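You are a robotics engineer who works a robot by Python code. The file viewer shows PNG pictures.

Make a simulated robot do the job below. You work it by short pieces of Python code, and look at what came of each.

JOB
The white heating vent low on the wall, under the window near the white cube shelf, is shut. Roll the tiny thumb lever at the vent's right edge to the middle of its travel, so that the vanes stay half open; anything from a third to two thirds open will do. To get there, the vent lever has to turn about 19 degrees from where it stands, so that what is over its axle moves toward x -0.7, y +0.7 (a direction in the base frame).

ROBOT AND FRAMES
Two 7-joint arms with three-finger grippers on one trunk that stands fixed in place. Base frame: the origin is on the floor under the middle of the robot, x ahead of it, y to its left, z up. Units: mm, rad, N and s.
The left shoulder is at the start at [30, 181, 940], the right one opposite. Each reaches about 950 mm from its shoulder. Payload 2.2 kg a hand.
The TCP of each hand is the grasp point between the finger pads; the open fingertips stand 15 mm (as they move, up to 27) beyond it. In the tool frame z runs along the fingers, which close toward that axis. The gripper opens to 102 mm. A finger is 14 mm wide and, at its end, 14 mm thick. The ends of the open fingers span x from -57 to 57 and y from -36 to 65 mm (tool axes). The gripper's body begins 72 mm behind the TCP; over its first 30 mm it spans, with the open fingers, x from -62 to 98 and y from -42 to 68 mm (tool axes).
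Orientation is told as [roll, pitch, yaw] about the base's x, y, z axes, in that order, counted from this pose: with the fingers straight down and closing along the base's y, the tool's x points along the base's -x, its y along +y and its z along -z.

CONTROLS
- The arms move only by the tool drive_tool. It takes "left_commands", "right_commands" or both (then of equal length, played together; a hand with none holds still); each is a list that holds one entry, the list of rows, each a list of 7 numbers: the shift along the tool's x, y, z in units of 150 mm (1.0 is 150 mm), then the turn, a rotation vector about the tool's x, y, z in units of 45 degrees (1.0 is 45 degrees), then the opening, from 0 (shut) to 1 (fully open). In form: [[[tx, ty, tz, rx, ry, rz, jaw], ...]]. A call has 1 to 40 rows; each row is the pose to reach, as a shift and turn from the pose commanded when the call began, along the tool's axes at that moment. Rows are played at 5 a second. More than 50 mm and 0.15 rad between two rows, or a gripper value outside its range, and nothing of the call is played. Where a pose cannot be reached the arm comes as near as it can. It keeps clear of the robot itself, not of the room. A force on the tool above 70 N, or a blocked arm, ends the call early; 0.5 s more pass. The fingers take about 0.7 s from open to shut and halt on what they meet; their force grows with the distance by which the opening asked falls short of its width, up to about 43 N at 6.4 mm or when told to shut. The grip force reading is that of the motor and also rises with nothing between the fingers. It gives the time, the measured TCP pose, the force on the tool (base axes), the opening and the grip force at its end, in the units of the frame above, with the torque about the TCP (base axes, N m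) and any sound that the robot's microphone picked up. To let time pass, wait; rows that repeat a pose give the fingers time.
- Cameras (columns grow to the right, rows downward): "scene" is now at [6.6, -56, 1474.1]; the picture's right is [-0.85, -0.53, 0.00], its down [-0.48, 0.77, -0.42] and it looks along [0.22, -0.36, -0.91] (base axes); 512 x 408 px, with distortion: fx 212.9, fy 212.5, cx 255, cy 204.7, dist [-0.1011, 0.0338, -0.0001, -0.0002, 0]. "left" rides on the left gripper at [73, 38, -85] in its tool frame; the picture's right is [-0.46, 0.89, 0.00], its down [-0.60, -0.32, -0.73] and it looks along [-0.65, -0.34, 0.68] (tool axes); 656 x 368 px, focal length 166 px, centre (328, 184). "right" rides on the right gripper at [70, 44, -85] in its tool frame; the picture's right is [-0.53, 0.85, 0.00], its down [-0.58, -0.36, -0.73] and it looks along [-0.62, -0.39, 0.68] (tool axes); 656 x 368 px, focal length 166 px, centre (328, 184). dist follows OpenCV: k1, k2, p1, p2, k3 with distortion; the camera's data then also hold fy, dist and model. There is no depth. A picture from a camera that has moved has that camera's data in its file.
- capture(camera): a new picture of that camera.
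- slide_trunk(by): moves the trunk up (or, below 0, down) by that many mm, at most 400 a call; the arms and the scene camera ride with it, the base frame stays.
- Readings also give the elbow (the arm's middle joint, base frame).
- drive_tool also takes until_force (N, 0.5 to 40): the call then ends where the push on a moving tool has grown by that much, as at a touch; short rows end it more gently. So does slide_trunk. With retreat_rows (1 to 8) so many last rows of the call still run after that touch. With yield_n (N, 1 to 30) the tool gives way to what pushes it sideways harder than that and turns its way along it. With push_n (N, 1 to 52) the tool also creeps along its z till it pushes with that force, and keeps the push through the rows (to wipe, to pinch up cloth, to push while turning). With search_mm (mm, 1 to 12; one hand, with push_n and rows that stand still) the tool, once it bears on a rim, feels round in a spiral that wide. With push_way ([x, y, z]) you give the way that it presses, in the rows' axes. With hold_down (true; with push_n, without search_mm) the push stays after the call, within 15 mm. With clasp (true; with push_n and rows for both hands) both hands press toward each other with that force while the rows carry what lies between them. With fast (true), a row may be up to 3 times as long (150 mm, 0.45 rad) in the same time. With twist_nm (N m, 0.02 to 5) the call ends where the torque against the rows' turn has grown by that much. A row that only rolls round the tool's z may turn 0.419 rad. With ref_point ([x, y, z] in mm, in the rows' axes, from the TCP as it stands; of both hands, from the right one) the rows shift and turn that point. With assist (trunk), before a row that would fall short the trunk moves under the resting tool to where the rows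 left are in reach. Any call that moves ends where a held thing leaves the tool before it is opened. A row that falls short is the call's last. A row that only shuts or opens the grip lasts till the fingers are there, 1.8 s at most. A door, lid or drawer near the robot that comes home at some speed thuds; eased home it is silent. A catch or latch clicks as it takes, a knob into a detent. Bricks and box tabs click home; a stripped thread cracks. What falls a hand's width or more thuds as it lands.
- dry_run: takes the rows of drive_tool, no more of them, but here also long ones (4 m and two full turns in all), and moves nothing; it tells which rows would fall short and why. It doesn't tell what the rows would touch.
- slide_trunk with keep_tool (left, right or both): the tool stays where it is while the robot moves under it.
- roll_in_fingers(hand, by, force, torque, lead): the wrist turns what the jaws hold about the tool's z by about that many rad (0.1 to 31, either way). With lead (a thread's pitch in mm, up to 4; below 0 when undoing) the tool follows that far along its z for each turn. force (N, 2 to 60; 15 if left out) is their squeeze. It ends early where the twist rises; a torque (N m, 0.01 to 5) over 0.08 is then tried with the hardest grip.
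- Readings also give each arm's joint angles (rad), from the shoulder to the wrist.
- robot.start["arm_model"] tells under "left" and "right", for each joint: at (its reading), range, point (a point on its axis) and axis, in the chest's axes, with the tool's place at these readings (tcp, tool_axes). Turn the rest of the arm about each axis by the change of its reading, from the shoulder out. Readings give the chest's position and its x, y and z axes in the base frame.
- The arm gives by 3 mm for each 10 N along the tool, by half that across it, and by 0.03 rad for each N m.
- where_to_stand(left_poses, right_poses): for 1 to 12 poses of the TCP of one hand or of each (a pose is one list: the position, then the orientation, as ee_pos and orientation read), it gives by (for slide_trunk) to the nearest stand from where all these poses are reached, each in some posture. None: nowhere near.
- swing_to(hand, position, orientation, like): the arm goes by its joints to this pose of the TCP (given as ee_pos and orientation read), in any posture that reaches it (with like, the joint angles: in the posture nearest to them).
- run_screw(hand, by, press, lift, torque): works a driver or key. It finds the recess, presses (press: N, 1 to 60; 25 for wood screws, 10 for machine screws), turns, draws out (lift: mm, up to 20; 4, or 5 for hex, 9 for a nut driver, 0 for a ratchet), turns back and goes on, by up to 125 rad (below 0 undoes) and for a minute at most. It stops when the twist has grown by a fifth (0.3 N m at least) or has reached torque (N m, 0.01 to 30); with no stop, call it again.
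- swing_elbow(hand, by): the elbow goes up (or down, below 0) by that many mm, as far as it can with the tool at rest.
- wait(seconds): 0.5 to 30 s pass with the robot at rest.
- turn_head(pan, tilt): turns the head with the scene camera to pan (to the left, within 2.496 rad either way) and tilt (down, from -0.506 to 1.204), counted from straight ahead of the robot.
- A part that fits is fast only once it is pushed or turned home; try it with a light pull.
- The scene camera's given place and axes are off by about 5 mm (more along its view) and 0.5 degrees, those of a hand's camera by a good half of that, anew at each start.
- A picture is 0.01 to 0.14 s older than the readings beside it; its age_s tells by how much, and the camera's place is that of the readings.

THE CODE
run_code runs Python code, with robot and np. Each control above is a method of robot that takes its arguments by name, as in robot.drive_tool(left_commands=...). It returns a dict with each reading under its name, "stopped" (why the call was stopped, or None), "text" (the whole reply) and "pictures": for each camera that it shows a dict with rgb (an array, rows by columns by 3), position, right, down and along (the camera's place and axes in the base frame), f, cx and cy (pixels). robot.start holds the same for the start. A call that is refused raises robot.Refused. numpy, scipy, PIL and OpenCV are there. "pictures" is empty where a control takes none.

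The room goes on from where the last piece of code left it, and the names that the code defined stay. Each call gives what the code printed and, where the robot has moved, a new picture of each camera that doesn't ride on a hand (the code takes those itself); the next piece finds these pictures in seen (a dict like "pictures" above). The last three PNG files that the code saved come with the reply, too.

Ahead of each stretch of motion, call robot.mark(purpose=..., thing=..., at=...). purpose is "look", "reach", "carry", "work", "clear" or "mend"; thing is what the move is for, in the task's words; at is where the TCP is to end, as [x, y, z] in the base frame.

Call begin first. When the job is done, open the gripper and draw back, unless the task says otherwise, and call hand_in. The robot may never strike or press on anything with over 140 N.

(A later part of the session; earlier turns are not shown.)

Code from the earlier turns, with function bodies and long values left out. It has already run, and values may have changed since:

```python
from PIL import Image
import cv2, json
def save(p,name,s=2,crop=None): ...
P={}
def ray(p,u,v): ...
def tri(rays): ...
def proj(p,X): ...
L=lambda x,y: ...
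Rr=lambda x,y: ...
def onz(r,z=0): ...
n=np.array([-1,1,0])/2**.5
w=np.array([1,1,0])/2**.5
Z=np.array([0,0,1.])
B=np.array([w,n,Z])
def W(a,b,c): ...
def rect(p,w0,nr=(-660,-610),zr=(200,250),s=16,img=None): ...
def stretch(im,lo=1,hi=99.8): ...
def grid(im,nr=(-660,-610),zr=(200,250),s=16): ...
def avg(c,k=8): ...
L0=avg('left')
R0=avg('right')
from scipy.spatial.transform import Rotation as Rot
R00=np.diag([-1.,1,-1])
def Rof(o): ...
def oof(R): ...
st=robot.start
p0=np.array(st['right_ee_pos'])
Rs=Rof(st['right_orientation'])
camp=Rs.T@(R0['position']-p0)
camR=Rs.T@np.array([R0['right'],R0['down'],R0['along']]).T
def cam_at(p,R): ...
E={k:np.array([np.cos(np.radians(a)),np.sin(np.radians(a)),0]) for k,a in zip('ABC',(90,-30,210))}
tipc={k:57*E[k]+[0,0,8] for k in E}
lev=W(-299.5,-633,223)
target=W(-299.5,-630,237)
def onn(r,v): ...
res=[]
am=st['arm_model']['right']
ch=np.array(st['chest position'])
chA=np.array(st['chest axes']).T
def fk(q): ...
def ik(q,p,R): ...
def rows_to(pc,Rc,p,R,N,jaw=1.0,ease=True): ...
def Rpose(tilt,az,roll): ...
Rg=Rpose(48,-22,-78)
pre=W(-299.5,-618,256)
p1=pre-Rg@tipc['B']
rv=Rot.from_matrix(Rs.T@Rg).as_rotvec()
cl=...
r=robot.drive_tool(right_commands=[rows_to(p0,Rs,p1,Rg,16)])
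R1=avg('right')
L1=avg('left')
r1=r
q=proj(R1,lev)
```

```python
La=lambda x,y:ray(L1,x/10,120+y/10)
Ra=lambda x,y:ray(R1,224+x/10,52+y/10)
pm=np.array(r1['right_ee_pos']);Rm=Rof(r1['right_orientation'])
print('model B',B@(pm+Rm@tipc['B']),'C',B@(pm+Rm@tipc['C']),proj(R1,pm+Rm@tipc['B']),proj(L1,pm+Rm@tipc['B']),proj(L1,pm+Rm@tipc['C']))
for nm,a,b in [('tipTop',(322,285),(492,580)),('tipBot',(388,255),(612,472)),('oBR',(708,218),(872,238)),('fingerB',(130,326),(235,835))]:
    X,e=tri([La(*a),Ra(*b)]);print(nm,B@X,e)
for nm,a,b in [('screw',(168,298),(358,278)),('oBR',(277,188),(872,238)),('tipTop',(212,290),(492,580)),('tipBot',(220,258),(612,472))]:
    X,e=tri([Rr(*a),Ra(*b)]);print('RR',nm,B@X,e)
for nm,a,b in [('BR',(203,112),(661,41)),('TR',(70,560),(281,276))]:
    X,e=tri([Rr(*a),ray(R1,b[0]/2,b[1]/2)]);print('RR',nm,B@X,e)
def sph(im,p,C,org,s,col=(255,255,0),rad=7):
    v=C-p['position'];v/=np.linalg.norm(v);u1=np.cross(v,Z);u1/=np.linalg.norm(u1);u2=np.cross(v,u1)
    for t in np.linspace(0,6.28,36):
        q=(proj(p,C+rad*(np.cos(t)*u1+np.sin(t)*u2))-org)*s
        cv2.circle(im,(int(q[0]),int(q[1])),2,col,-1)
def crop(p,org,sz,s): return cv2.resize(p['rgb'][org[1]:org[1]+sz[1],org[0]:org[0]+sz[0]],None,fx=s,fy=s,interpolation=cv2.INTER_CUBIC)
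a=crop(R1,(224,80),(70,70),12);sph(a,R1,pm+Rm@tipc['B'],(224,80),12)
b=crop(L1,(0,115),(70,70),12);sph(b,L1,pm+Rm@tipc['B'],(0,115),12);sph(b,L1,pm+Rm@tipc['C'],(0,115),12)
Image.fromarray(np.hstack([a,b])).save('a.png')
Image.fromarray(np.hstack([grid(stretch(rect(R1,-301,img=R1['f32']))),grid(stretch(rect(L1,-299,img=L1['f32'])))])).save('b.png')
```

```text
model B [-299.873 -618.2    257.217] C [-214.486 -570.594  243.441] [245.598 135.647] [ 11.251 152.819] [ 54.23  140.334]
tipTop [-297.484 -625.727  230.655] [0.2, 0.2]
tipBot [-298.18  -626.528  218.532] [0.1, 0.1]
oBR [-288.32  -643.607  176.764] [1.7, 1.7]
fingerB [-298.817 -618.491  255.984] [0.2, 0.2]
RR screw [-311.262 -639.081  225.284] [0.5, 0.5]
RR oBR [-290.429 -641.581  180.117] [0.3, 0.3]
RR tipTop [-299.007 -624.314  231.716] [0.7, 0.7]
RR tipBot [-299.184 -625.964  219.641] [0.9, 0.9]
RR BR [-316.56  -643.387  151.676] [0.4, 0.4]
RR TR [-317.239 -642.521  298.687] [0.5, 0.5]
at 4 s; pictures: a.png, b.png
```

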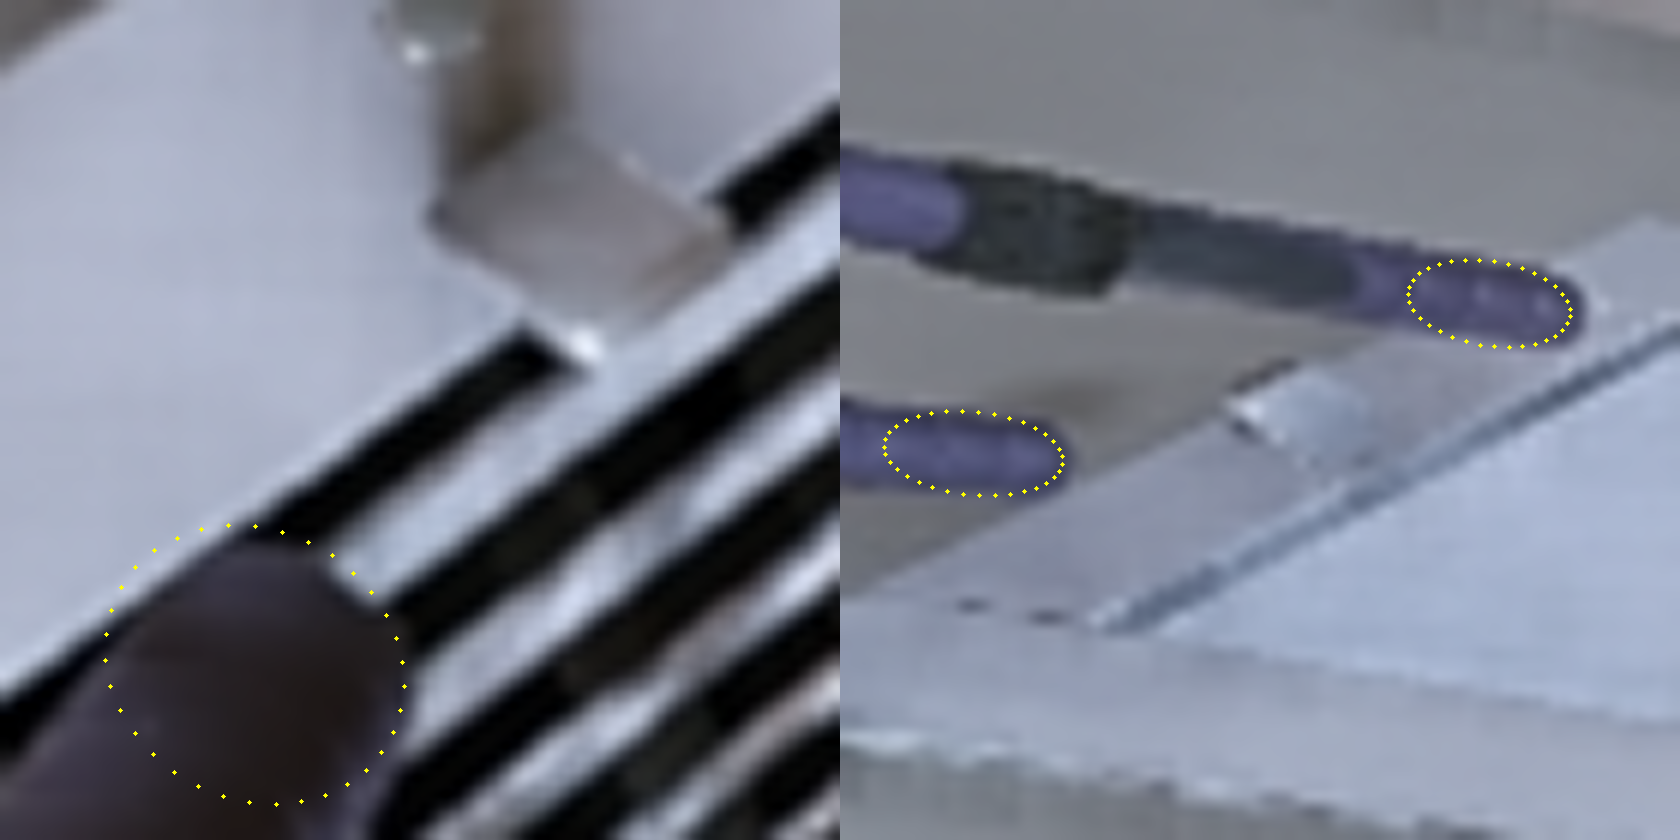

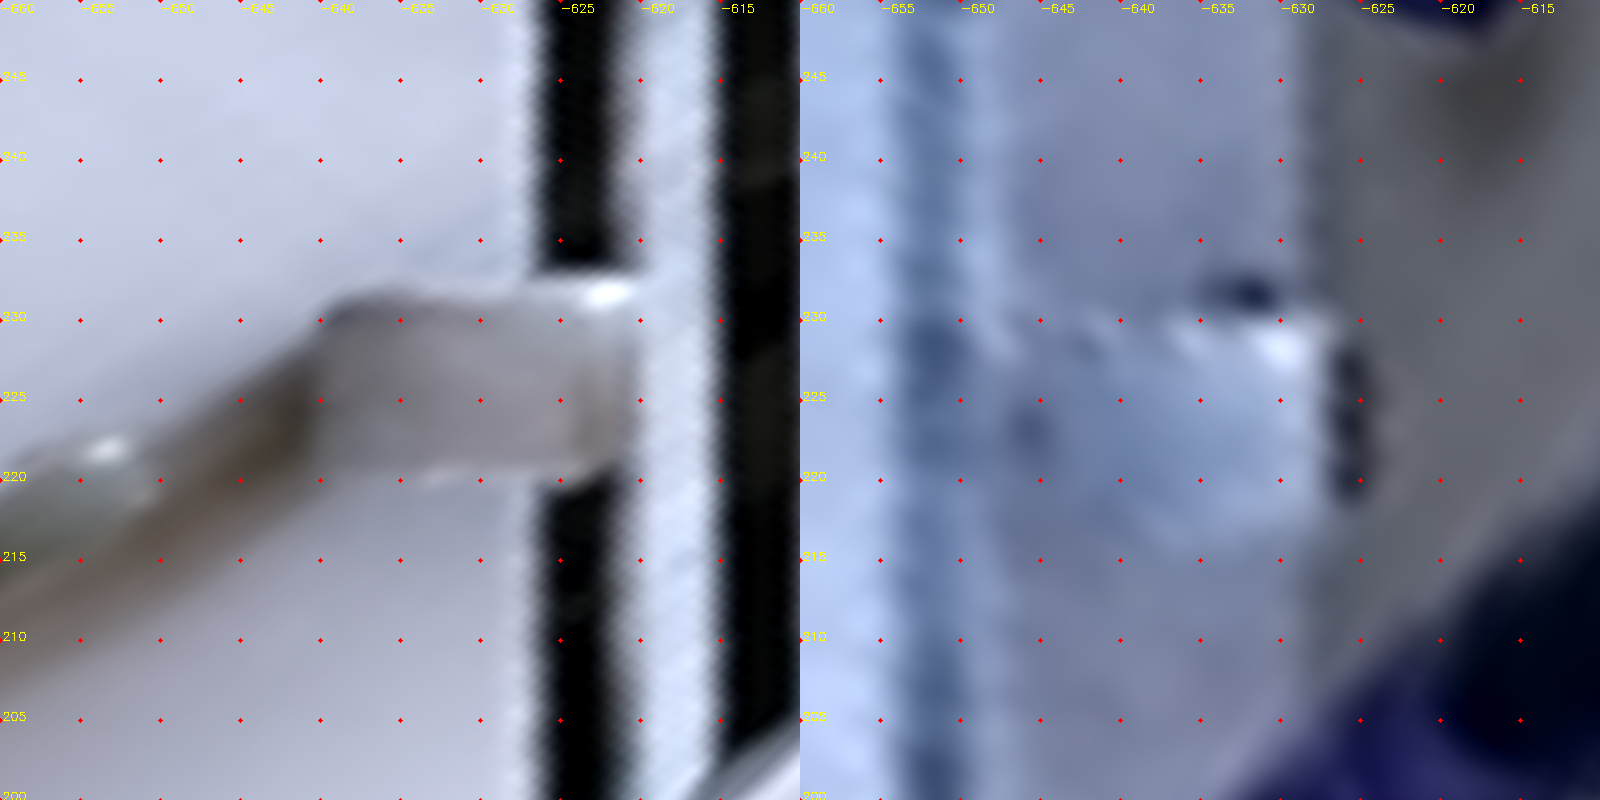

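```python
pc=p1.copy()
def path(ds,**kw):
    global pc
    rows=[[*map(float,Rg.T@W(*d)/150),0,0,0,1.0] for d in ds]
    r=robot.drive_tool(right_commands=[rows],**kw); pc=pc+W(*ds[-1])
    pm=np.array(r['right_ee_pos']);Rm=Rof(r['right_orientation'])
    print(r['stopped'],'tip',B@(pm+Rm@tipc['B']),'cmd',B@(pc+Rg@tipc['B']),'F',B@np.array(r['right_wrist_force']),r['right_grip_width'],[l for l in r['text'].split('\n') if 'sound' in l.lower() or 'heard' in l.lower()])
    return r
def look():
    Rn=avg('right');Ln=avg('left')
    Image.fromarray(np.hstack([grid(stretch(rect(Rn,-301,img=Rn['f32']))),grid(stretch(rect(Ln,-297,img=Ln['f32'])))])).save('b.png')
    Image.fromarray(np.hstack([crop(Rn,(215,80),(70,70),11),crop(Ln,(0,115),(70,70),11)])).save('a.png')
    return Rn,Ln
robot.mark(purpose='work',thing='vent lever',at=(pc+W(0,-10,-21.5)).tolist())
r2=path([(0,-3,-2.5),(0,-6.5,-6),(0,-9,-10),(0,-10,-14),(0,-10,-17),(0,-10,-19),(0,-10,-20.5),(0,-10,-21.5)],until_force=12)
R2,L2=look()
```

```text
None tip [-298.582 -627.52   236.317] cmd [-299.5 -628.   234.5] F [ 0.424  0.141 -0.5  ] 99.3 []
at 6 s; pictures: scene, b.png, a.png
```

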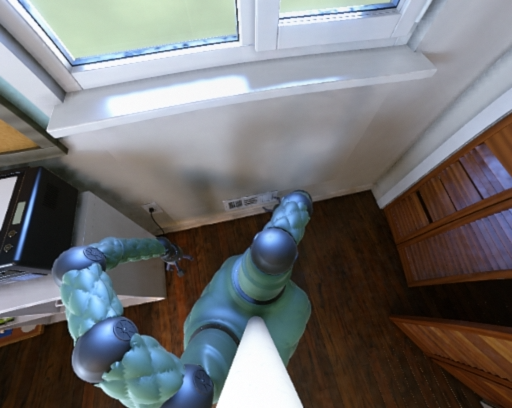

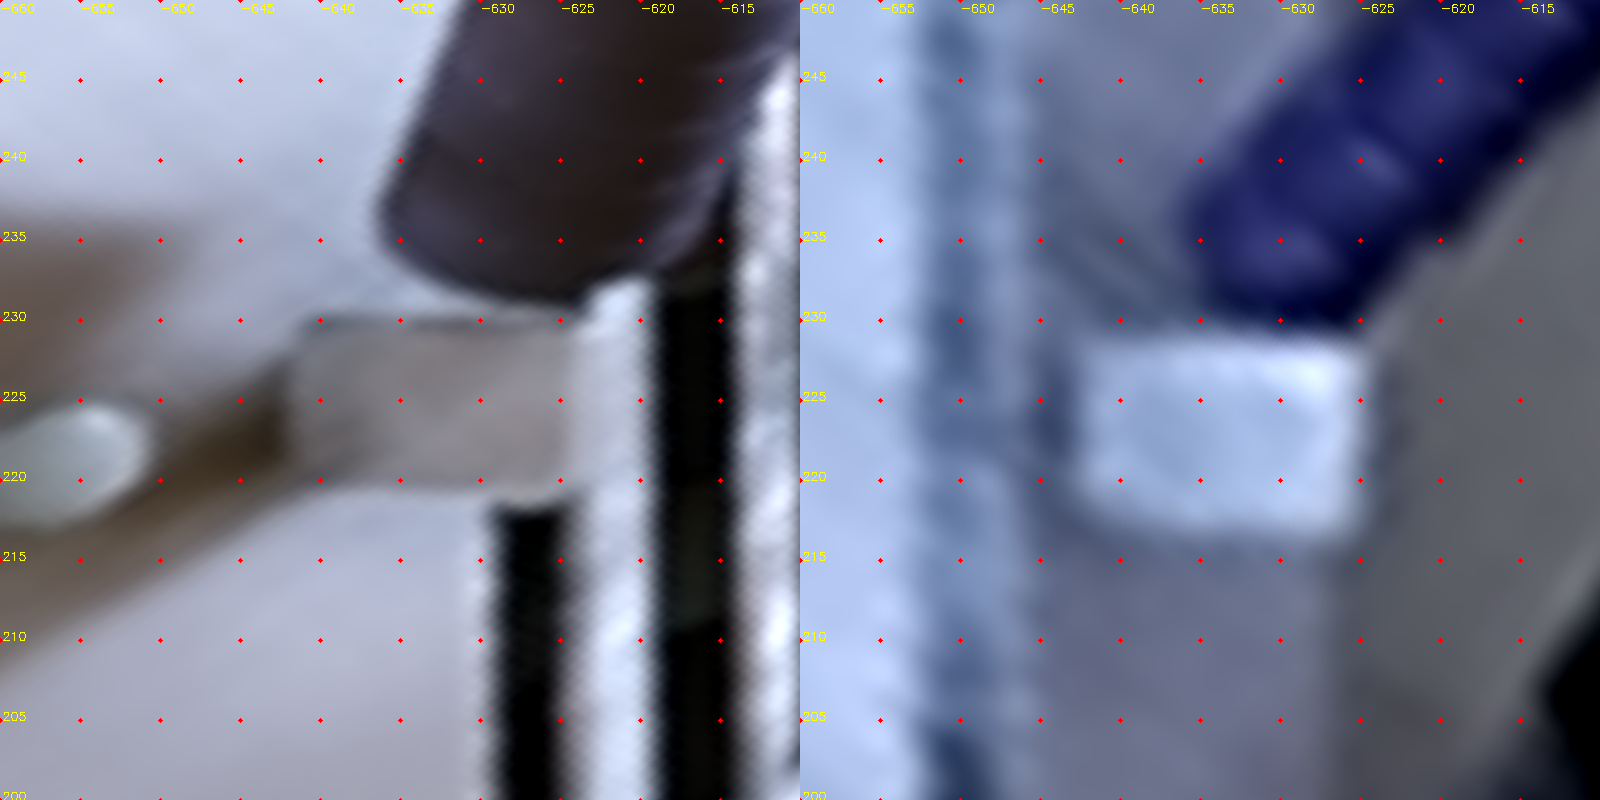

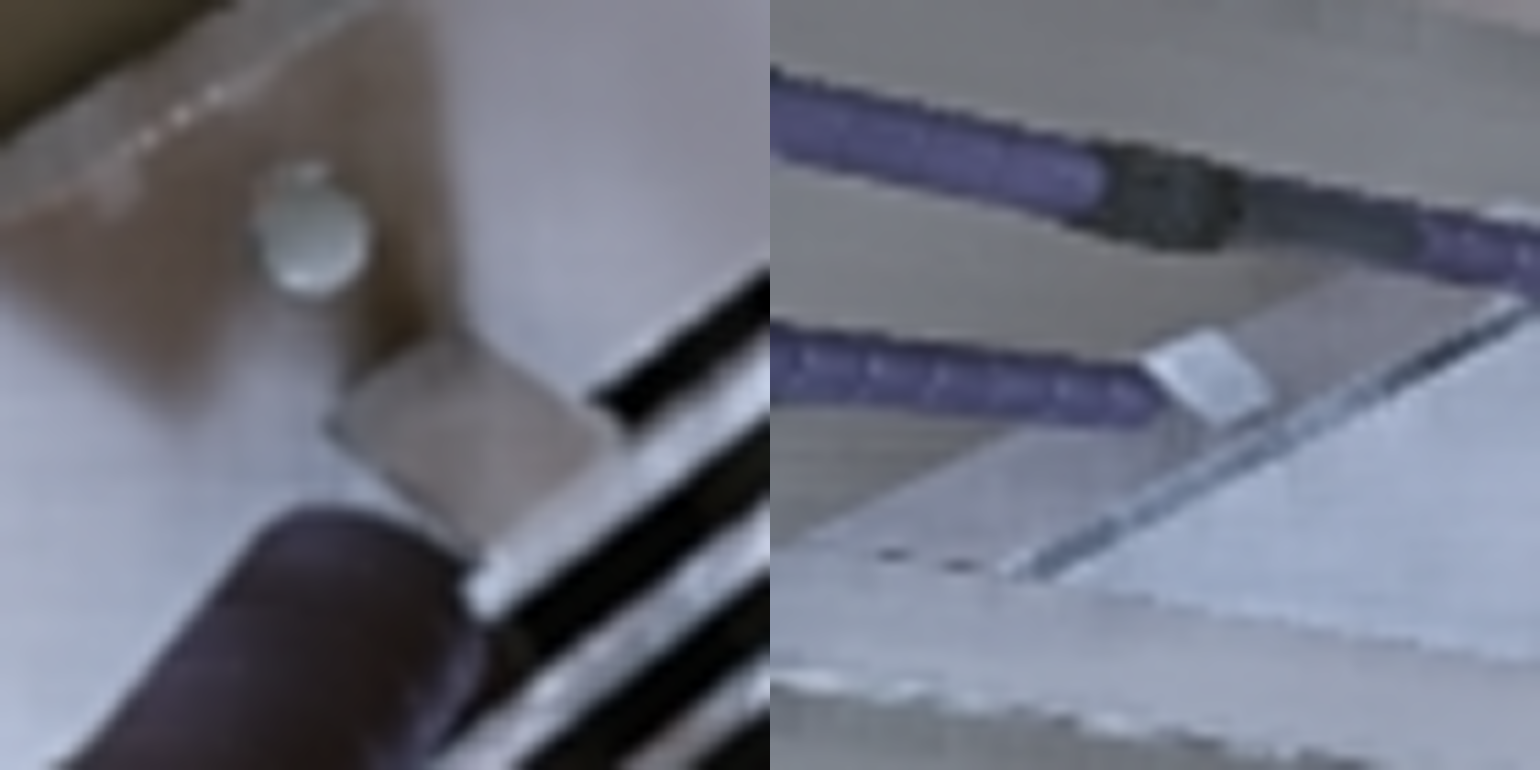

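```python
robot.mark(purpose='work',thing='vent lever',at=(pc+W(-.6,0,-4.5)).tolist())
r3=path([(-.2,0,-1.2),(-.4,0,-2.4),(-.5,0,-3.6),(-.6,0,-4.5)],until_force=12)
R3,L3=look()
```

```text
None tip [-300.793 -627.321  231.417] cmd [-300.1 -628.   230. ] F [ 0.354  0.636 -0.6  ] 99.3 []
at 8 s; pictures: scene, b.png, a.png
```

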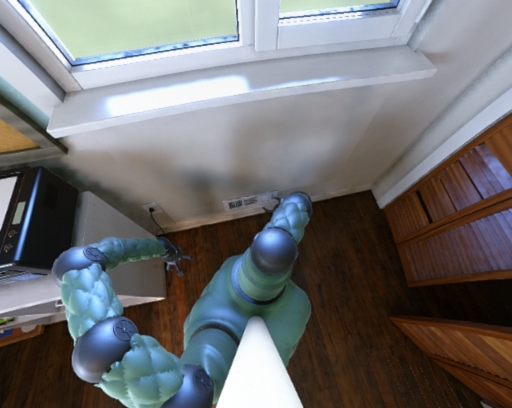

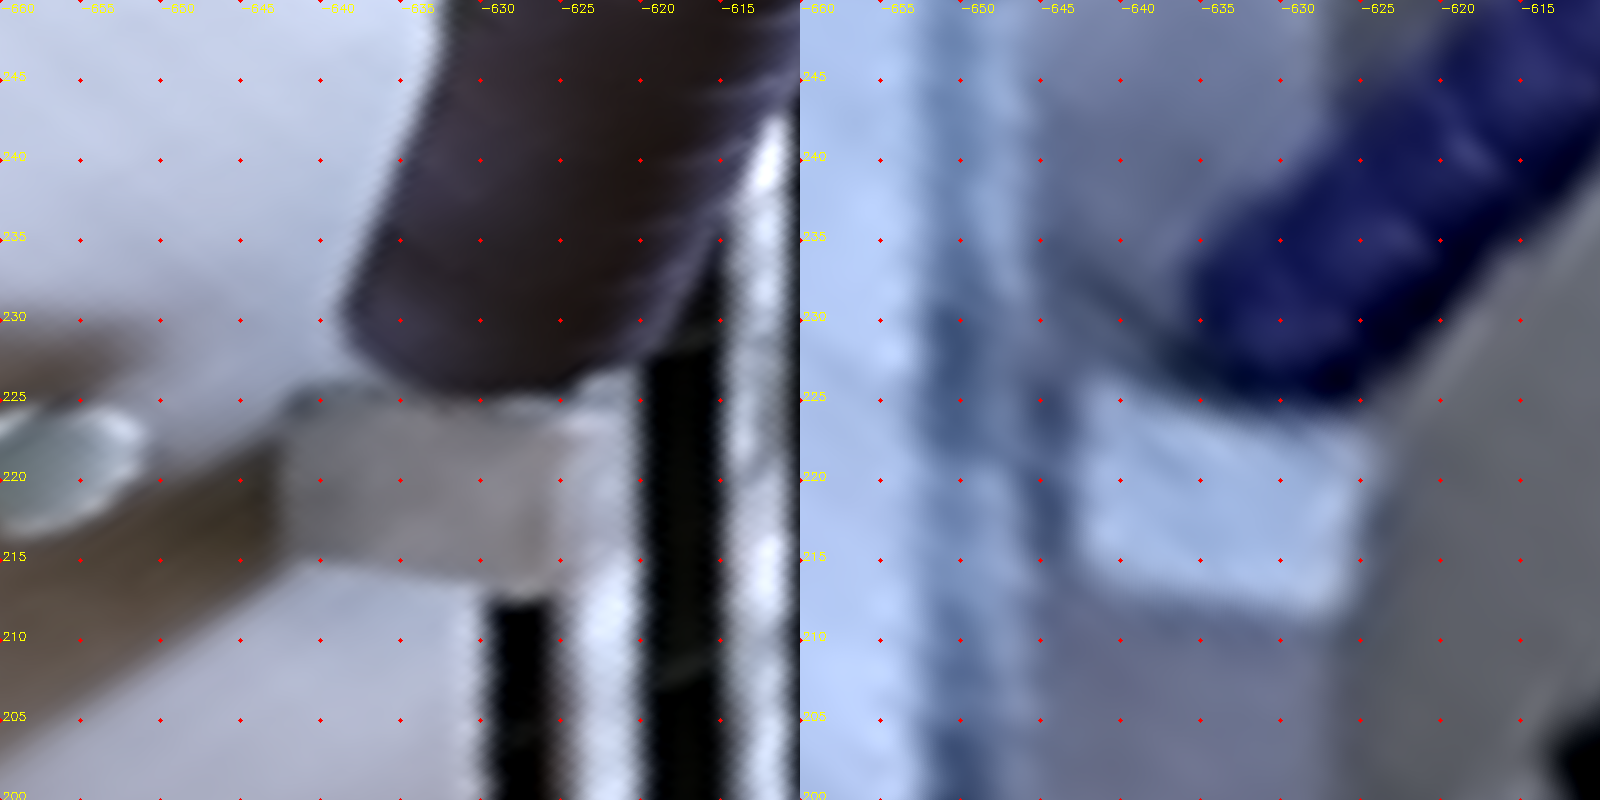

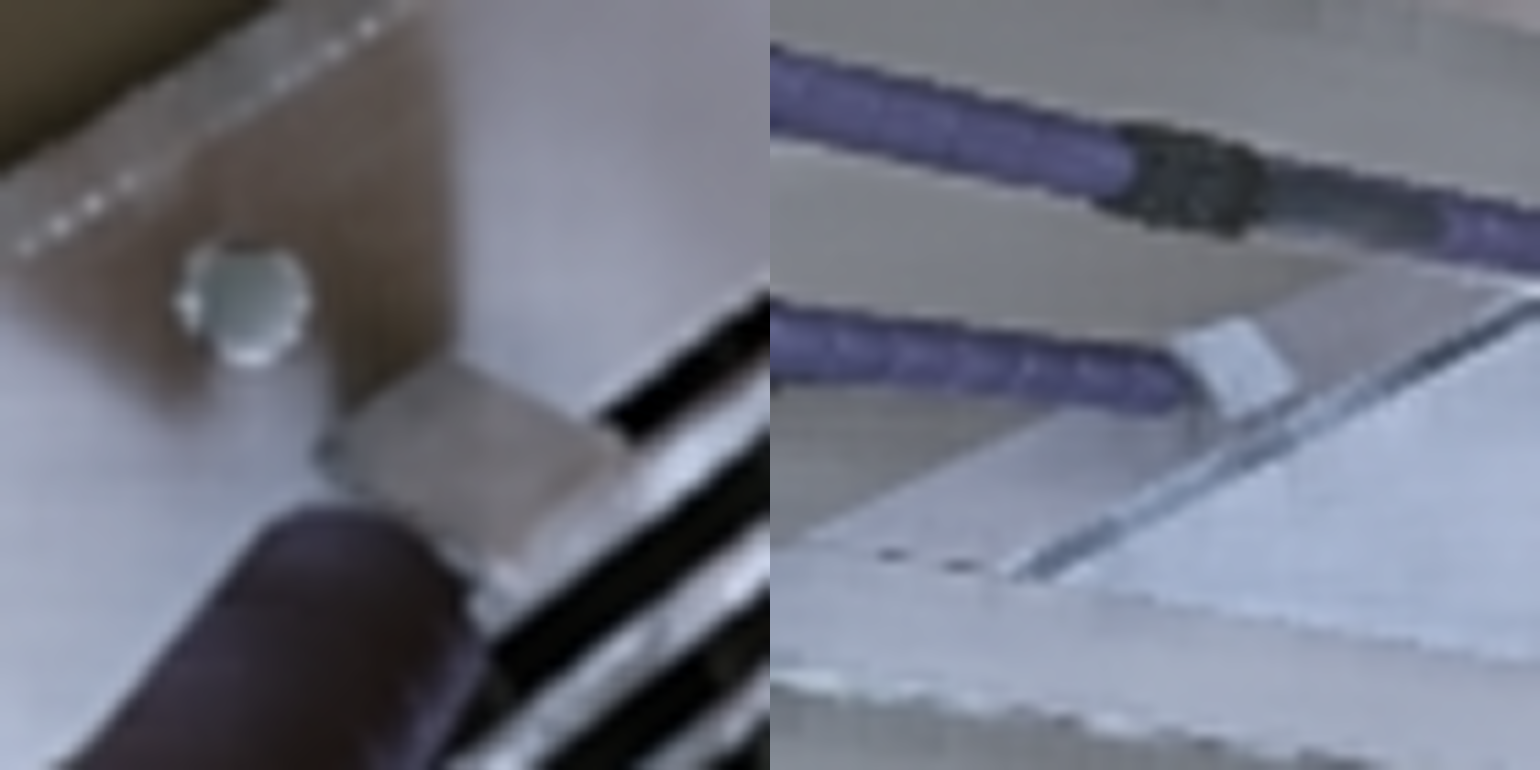

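```python
from scipy.ndimage import gaussian_filter
def edge(p,w0,n_a,n_b,z_a,z_b,sign,chn=2,hw=1.6,zr=(190,250)):
    s=16;im=gaussian_filter(rect(p,w0,zr=zr,img=p['f32'])[...,chn],(3,6));g=-np.gradient(im,axis=0)*sign # d/dz
    ns=np.arange(n_a,n_b+.01,.5);zs=[]
    for a in ns:
        zc=z_a+(z_b-z_a)*(a-n_a)/(n_b-n_a);i0=int((zr[1]-zc-hw)*s);i1=int((zr[1]-zc+hw)*s)
        c=g[i0:i1,int((a+660)*s)];c=np.clip(c-.5*c.max(),0,None)
        zs.append(zr[1]-(i0+(c*np.arange(len(c))).sum()/c.sum())/s)
    k=np.polyfit(ns+635,zs,1);return round(-np.degrees(np.arctan(k[0])),1),round(k[1],2),round(np.std(zs-np.polyval(k,ns+635)),2)
print('R1 bot',edge(R1,-301,-637,-628,220.5,220.5,-1),'top',edge(R1,-301,-637,-627,231.5,231.5,1))
print('R2 bot',edge(R2,-301,-639,-631,219.7,219.2,-1),'top',edge(R2,-301,-639,-631,230.3,230,1,hw=1))
print('R3 bot',edge(R3,-301,-640,-631,215,213.6,-1),'top',edge(R3,-301,-640,-636,226,225.4,1,hw=1))
print('L0 bot',edge(L0,-297,-640,-629,217.7,217.7,1,hw=2.5))
print('L2 bot',edge(L2,-297,-640,-629,217,216,1,hw=2.5))
print('L3 bot',edge(L3,-297,-640,-629,213,211,1,hw=2.5))
```

```text
R1 bot (np.float64(-2.9), np.float64(220.62), np.float64(0.13)) top (np.float64(3.2), np.float64(231.56), np.float64(0.11))
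R2 bot (np.float64(2.0), np.float64(219.34), np.float64(0.05)) top (np.float64(1.8), np.float64(230.38), np.float64(0.02))
R3 bot (np.float64(9.0), np.float64(214.1), np.float64(0.06)) top (np.float64(8.0), np.float64(225.63), np.float64(0.12))
L0 bot (np.float64(8.3), np.float64(218.52), np.float64(0.31))
L2 bot (np.float64(3.5), np.float64(217.16), np.float64(0.16))
L3 bot (np.float64(7.9), np.float64(212.76), np.float64(0.06))
at 8 s; pictures: none, as the robot has not moved
```

```python
robot.mark(purpose='work',thing='vent lever',at=(pc+W(0,0,-8.7)).tolist())
r4=path([(0,0,-1.3),(0,0,-3),(0,0,-4.8),(0,0,-6.5),(0,0,-7.8),(0,0,-8.7)],until_force=12)
R4=avg('right');L4=avg('left')
zr=(190,240)
Image.fromarray(np.hstack([grid(stretch(rect(R4,-301,zr=zr,img=R4['f32'])),zr=zr),grid(stretch(rect(L4,-297,zr=zr,img=L4['f32'])),zr=zr)])).save('b.png')
save(R4,'r.png',2)
```

```text
None tip [-298.833 -627.612  221.824] cmd [-300.1 -628.   221.3] F [0.495 0.636 0.2  ] 99.3 []
at 10 s; pictures: scene, b.png, r.png
```

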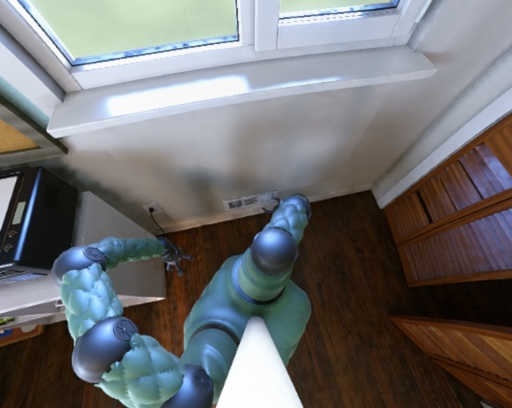

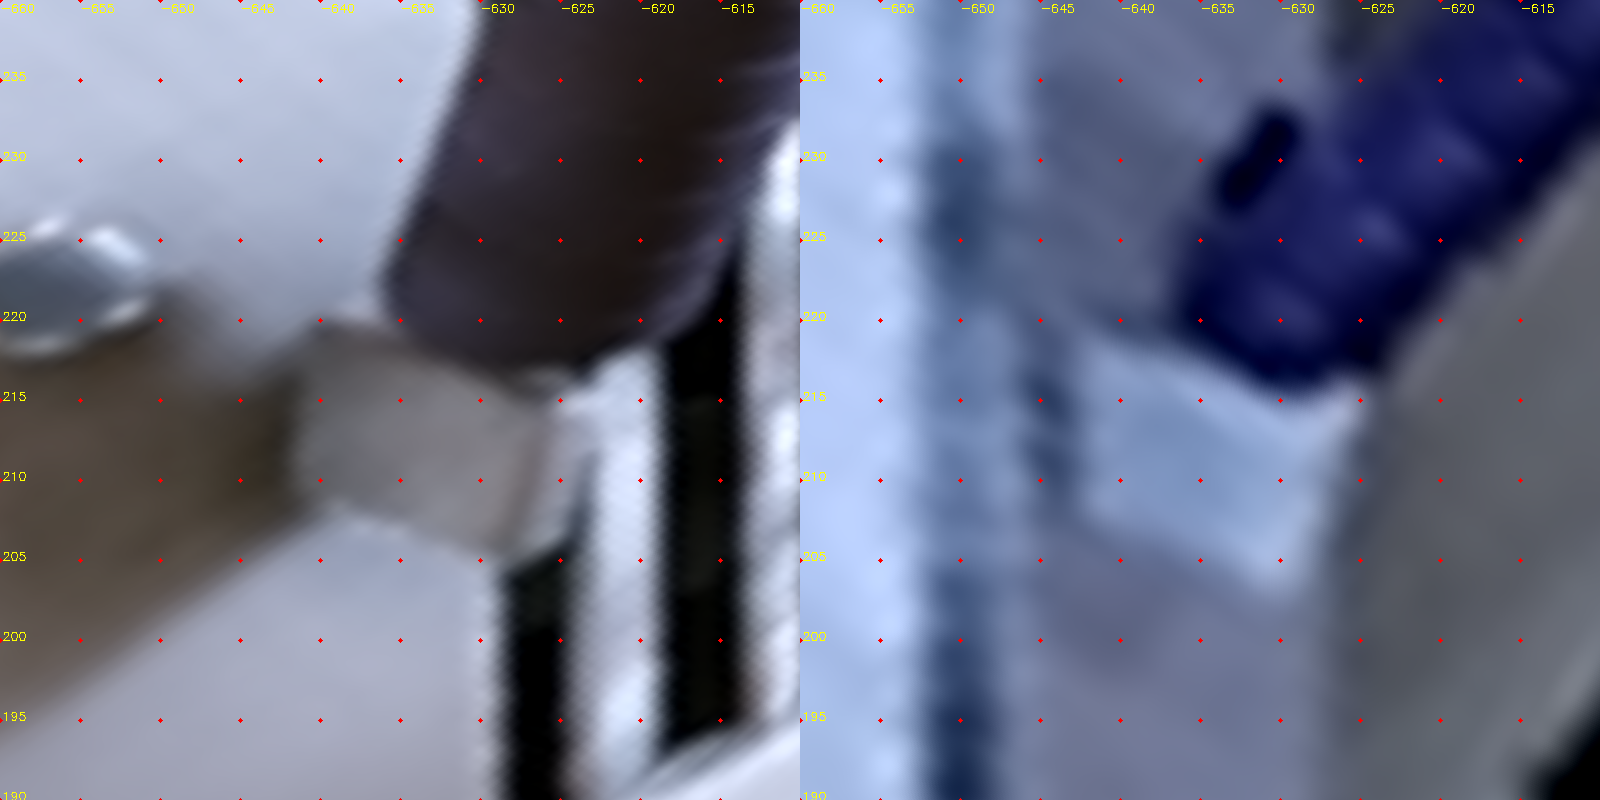

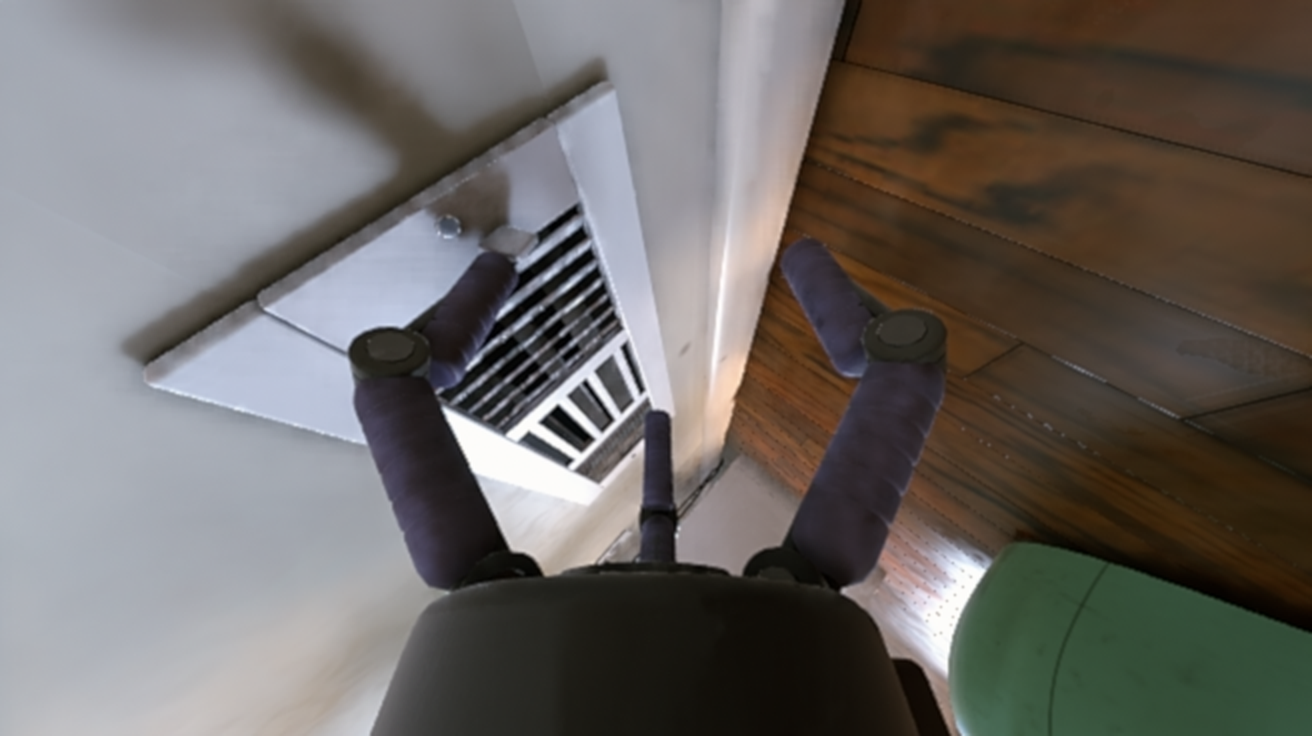

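```python
print('R4 bot',edge(R4,-301,-638,-630,208.5,205.8,-1))
print('L4 bot',edge(L4,-297,-640,-631,206.5,203.5,1,hw=2.5))
```

```text
R4 bot (np.float64(20.7), np.float64(207.02), np.float64(0.19))
L4 bot (np.float64(20.7), np.float64(205.21), np.float64(0.11))
at 10 s; pictures: none, as the robot has not moved
```

```python
robot.mark(purpose='clear',thing='vent lever',at=(pc+W(0,75,85)).tolist())
r5=path([(0,2,5),(0,9,15),(0,22,30),(0,38,47),(0,54,64),(0,68,78),(0,75,85)])
R5=avg('right');L5=avg('left')
print('L5 bot',edge(L5,-297,-640,-631,206.5,203.5,1,hw=2.5))
Image.fromarray(np.hstack([grid(stretch(rect(L0,-297,zr=zr,img=L0['f32'])),zr=zr),grid(stretch(rect(L5,-297,zr=zr,img=L5['f32'])),zr=zr)])).save('b.png')
save(R5,'r.png',2)
```

```text
None tip [-299.873 -553.287  306.617] cmd [-300.1 -553.   306.3] F [-0.424  0.283  0.4  ] 99.3 []
L5 bot (np.float64(20.4), np.float64(205.06), np.float64(0.1))
at 11 s; pictures: scene, b.png, r.png
```

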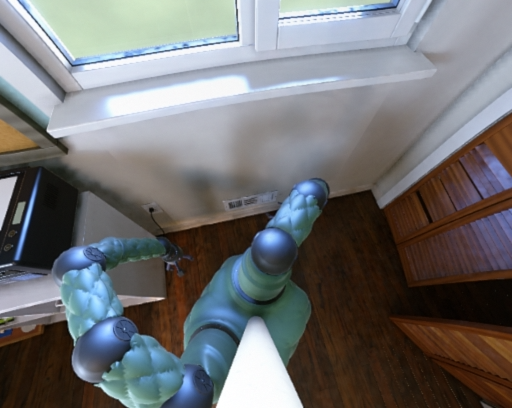

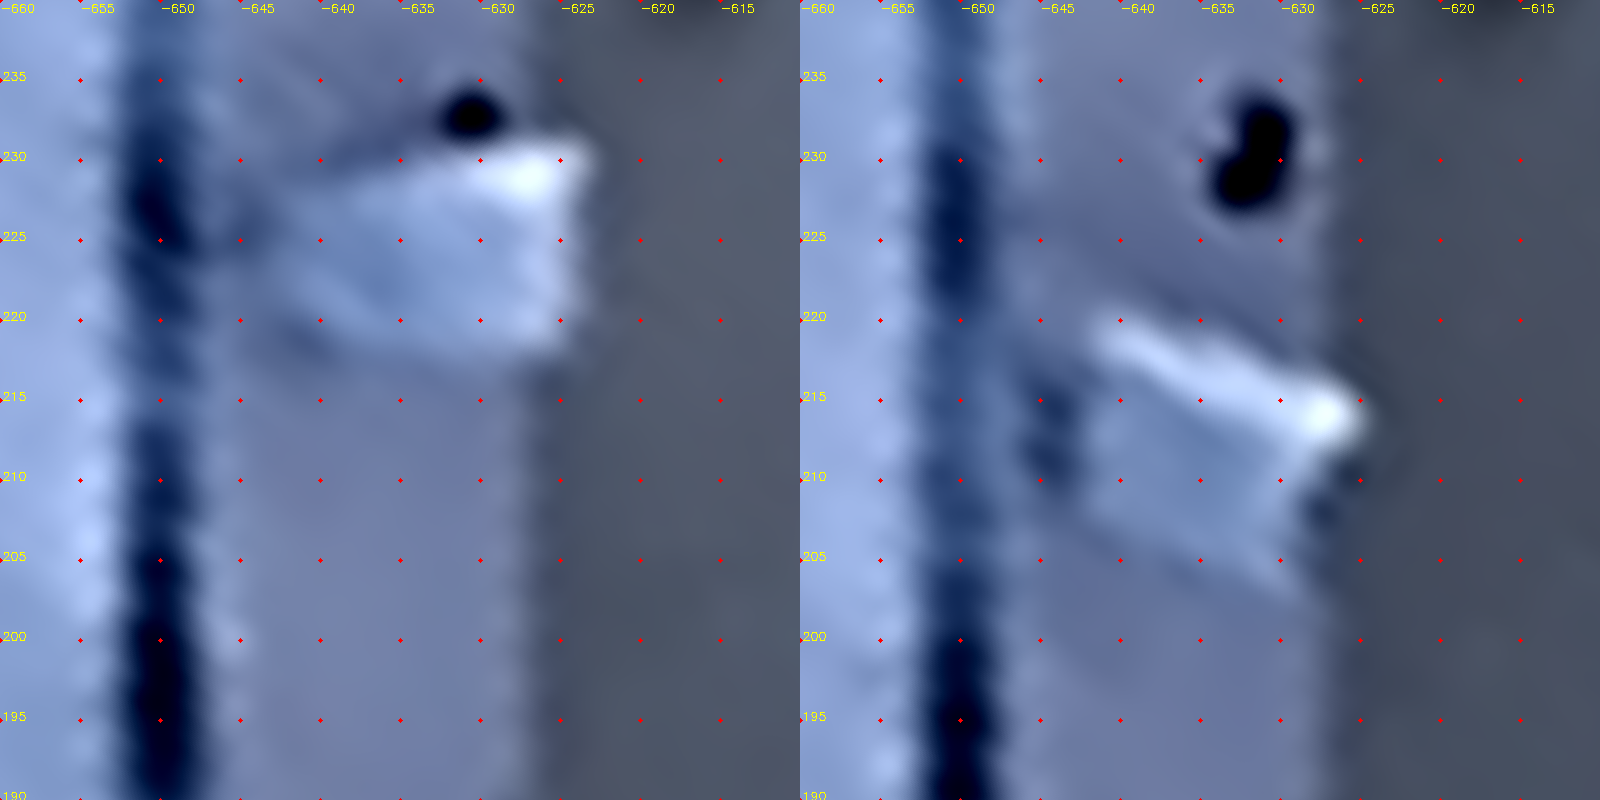

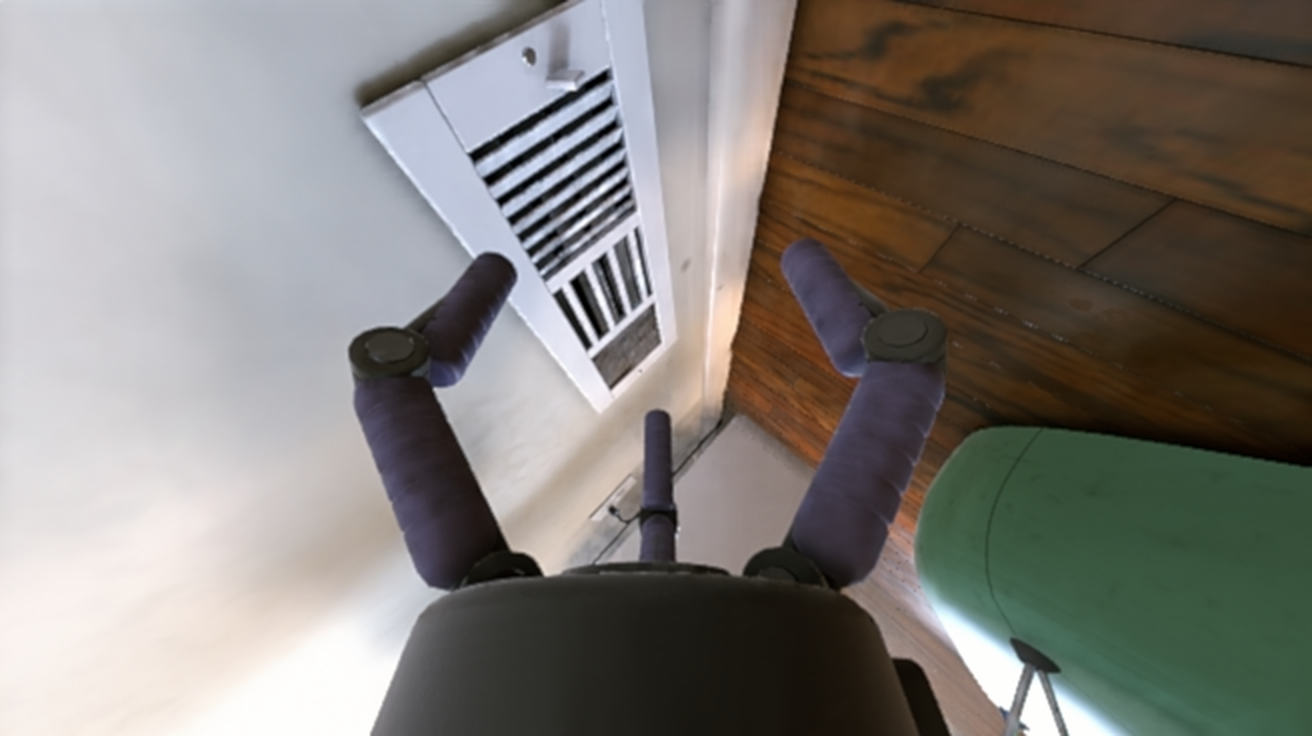

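Request:
hand_in()

```text
Handed in.
```

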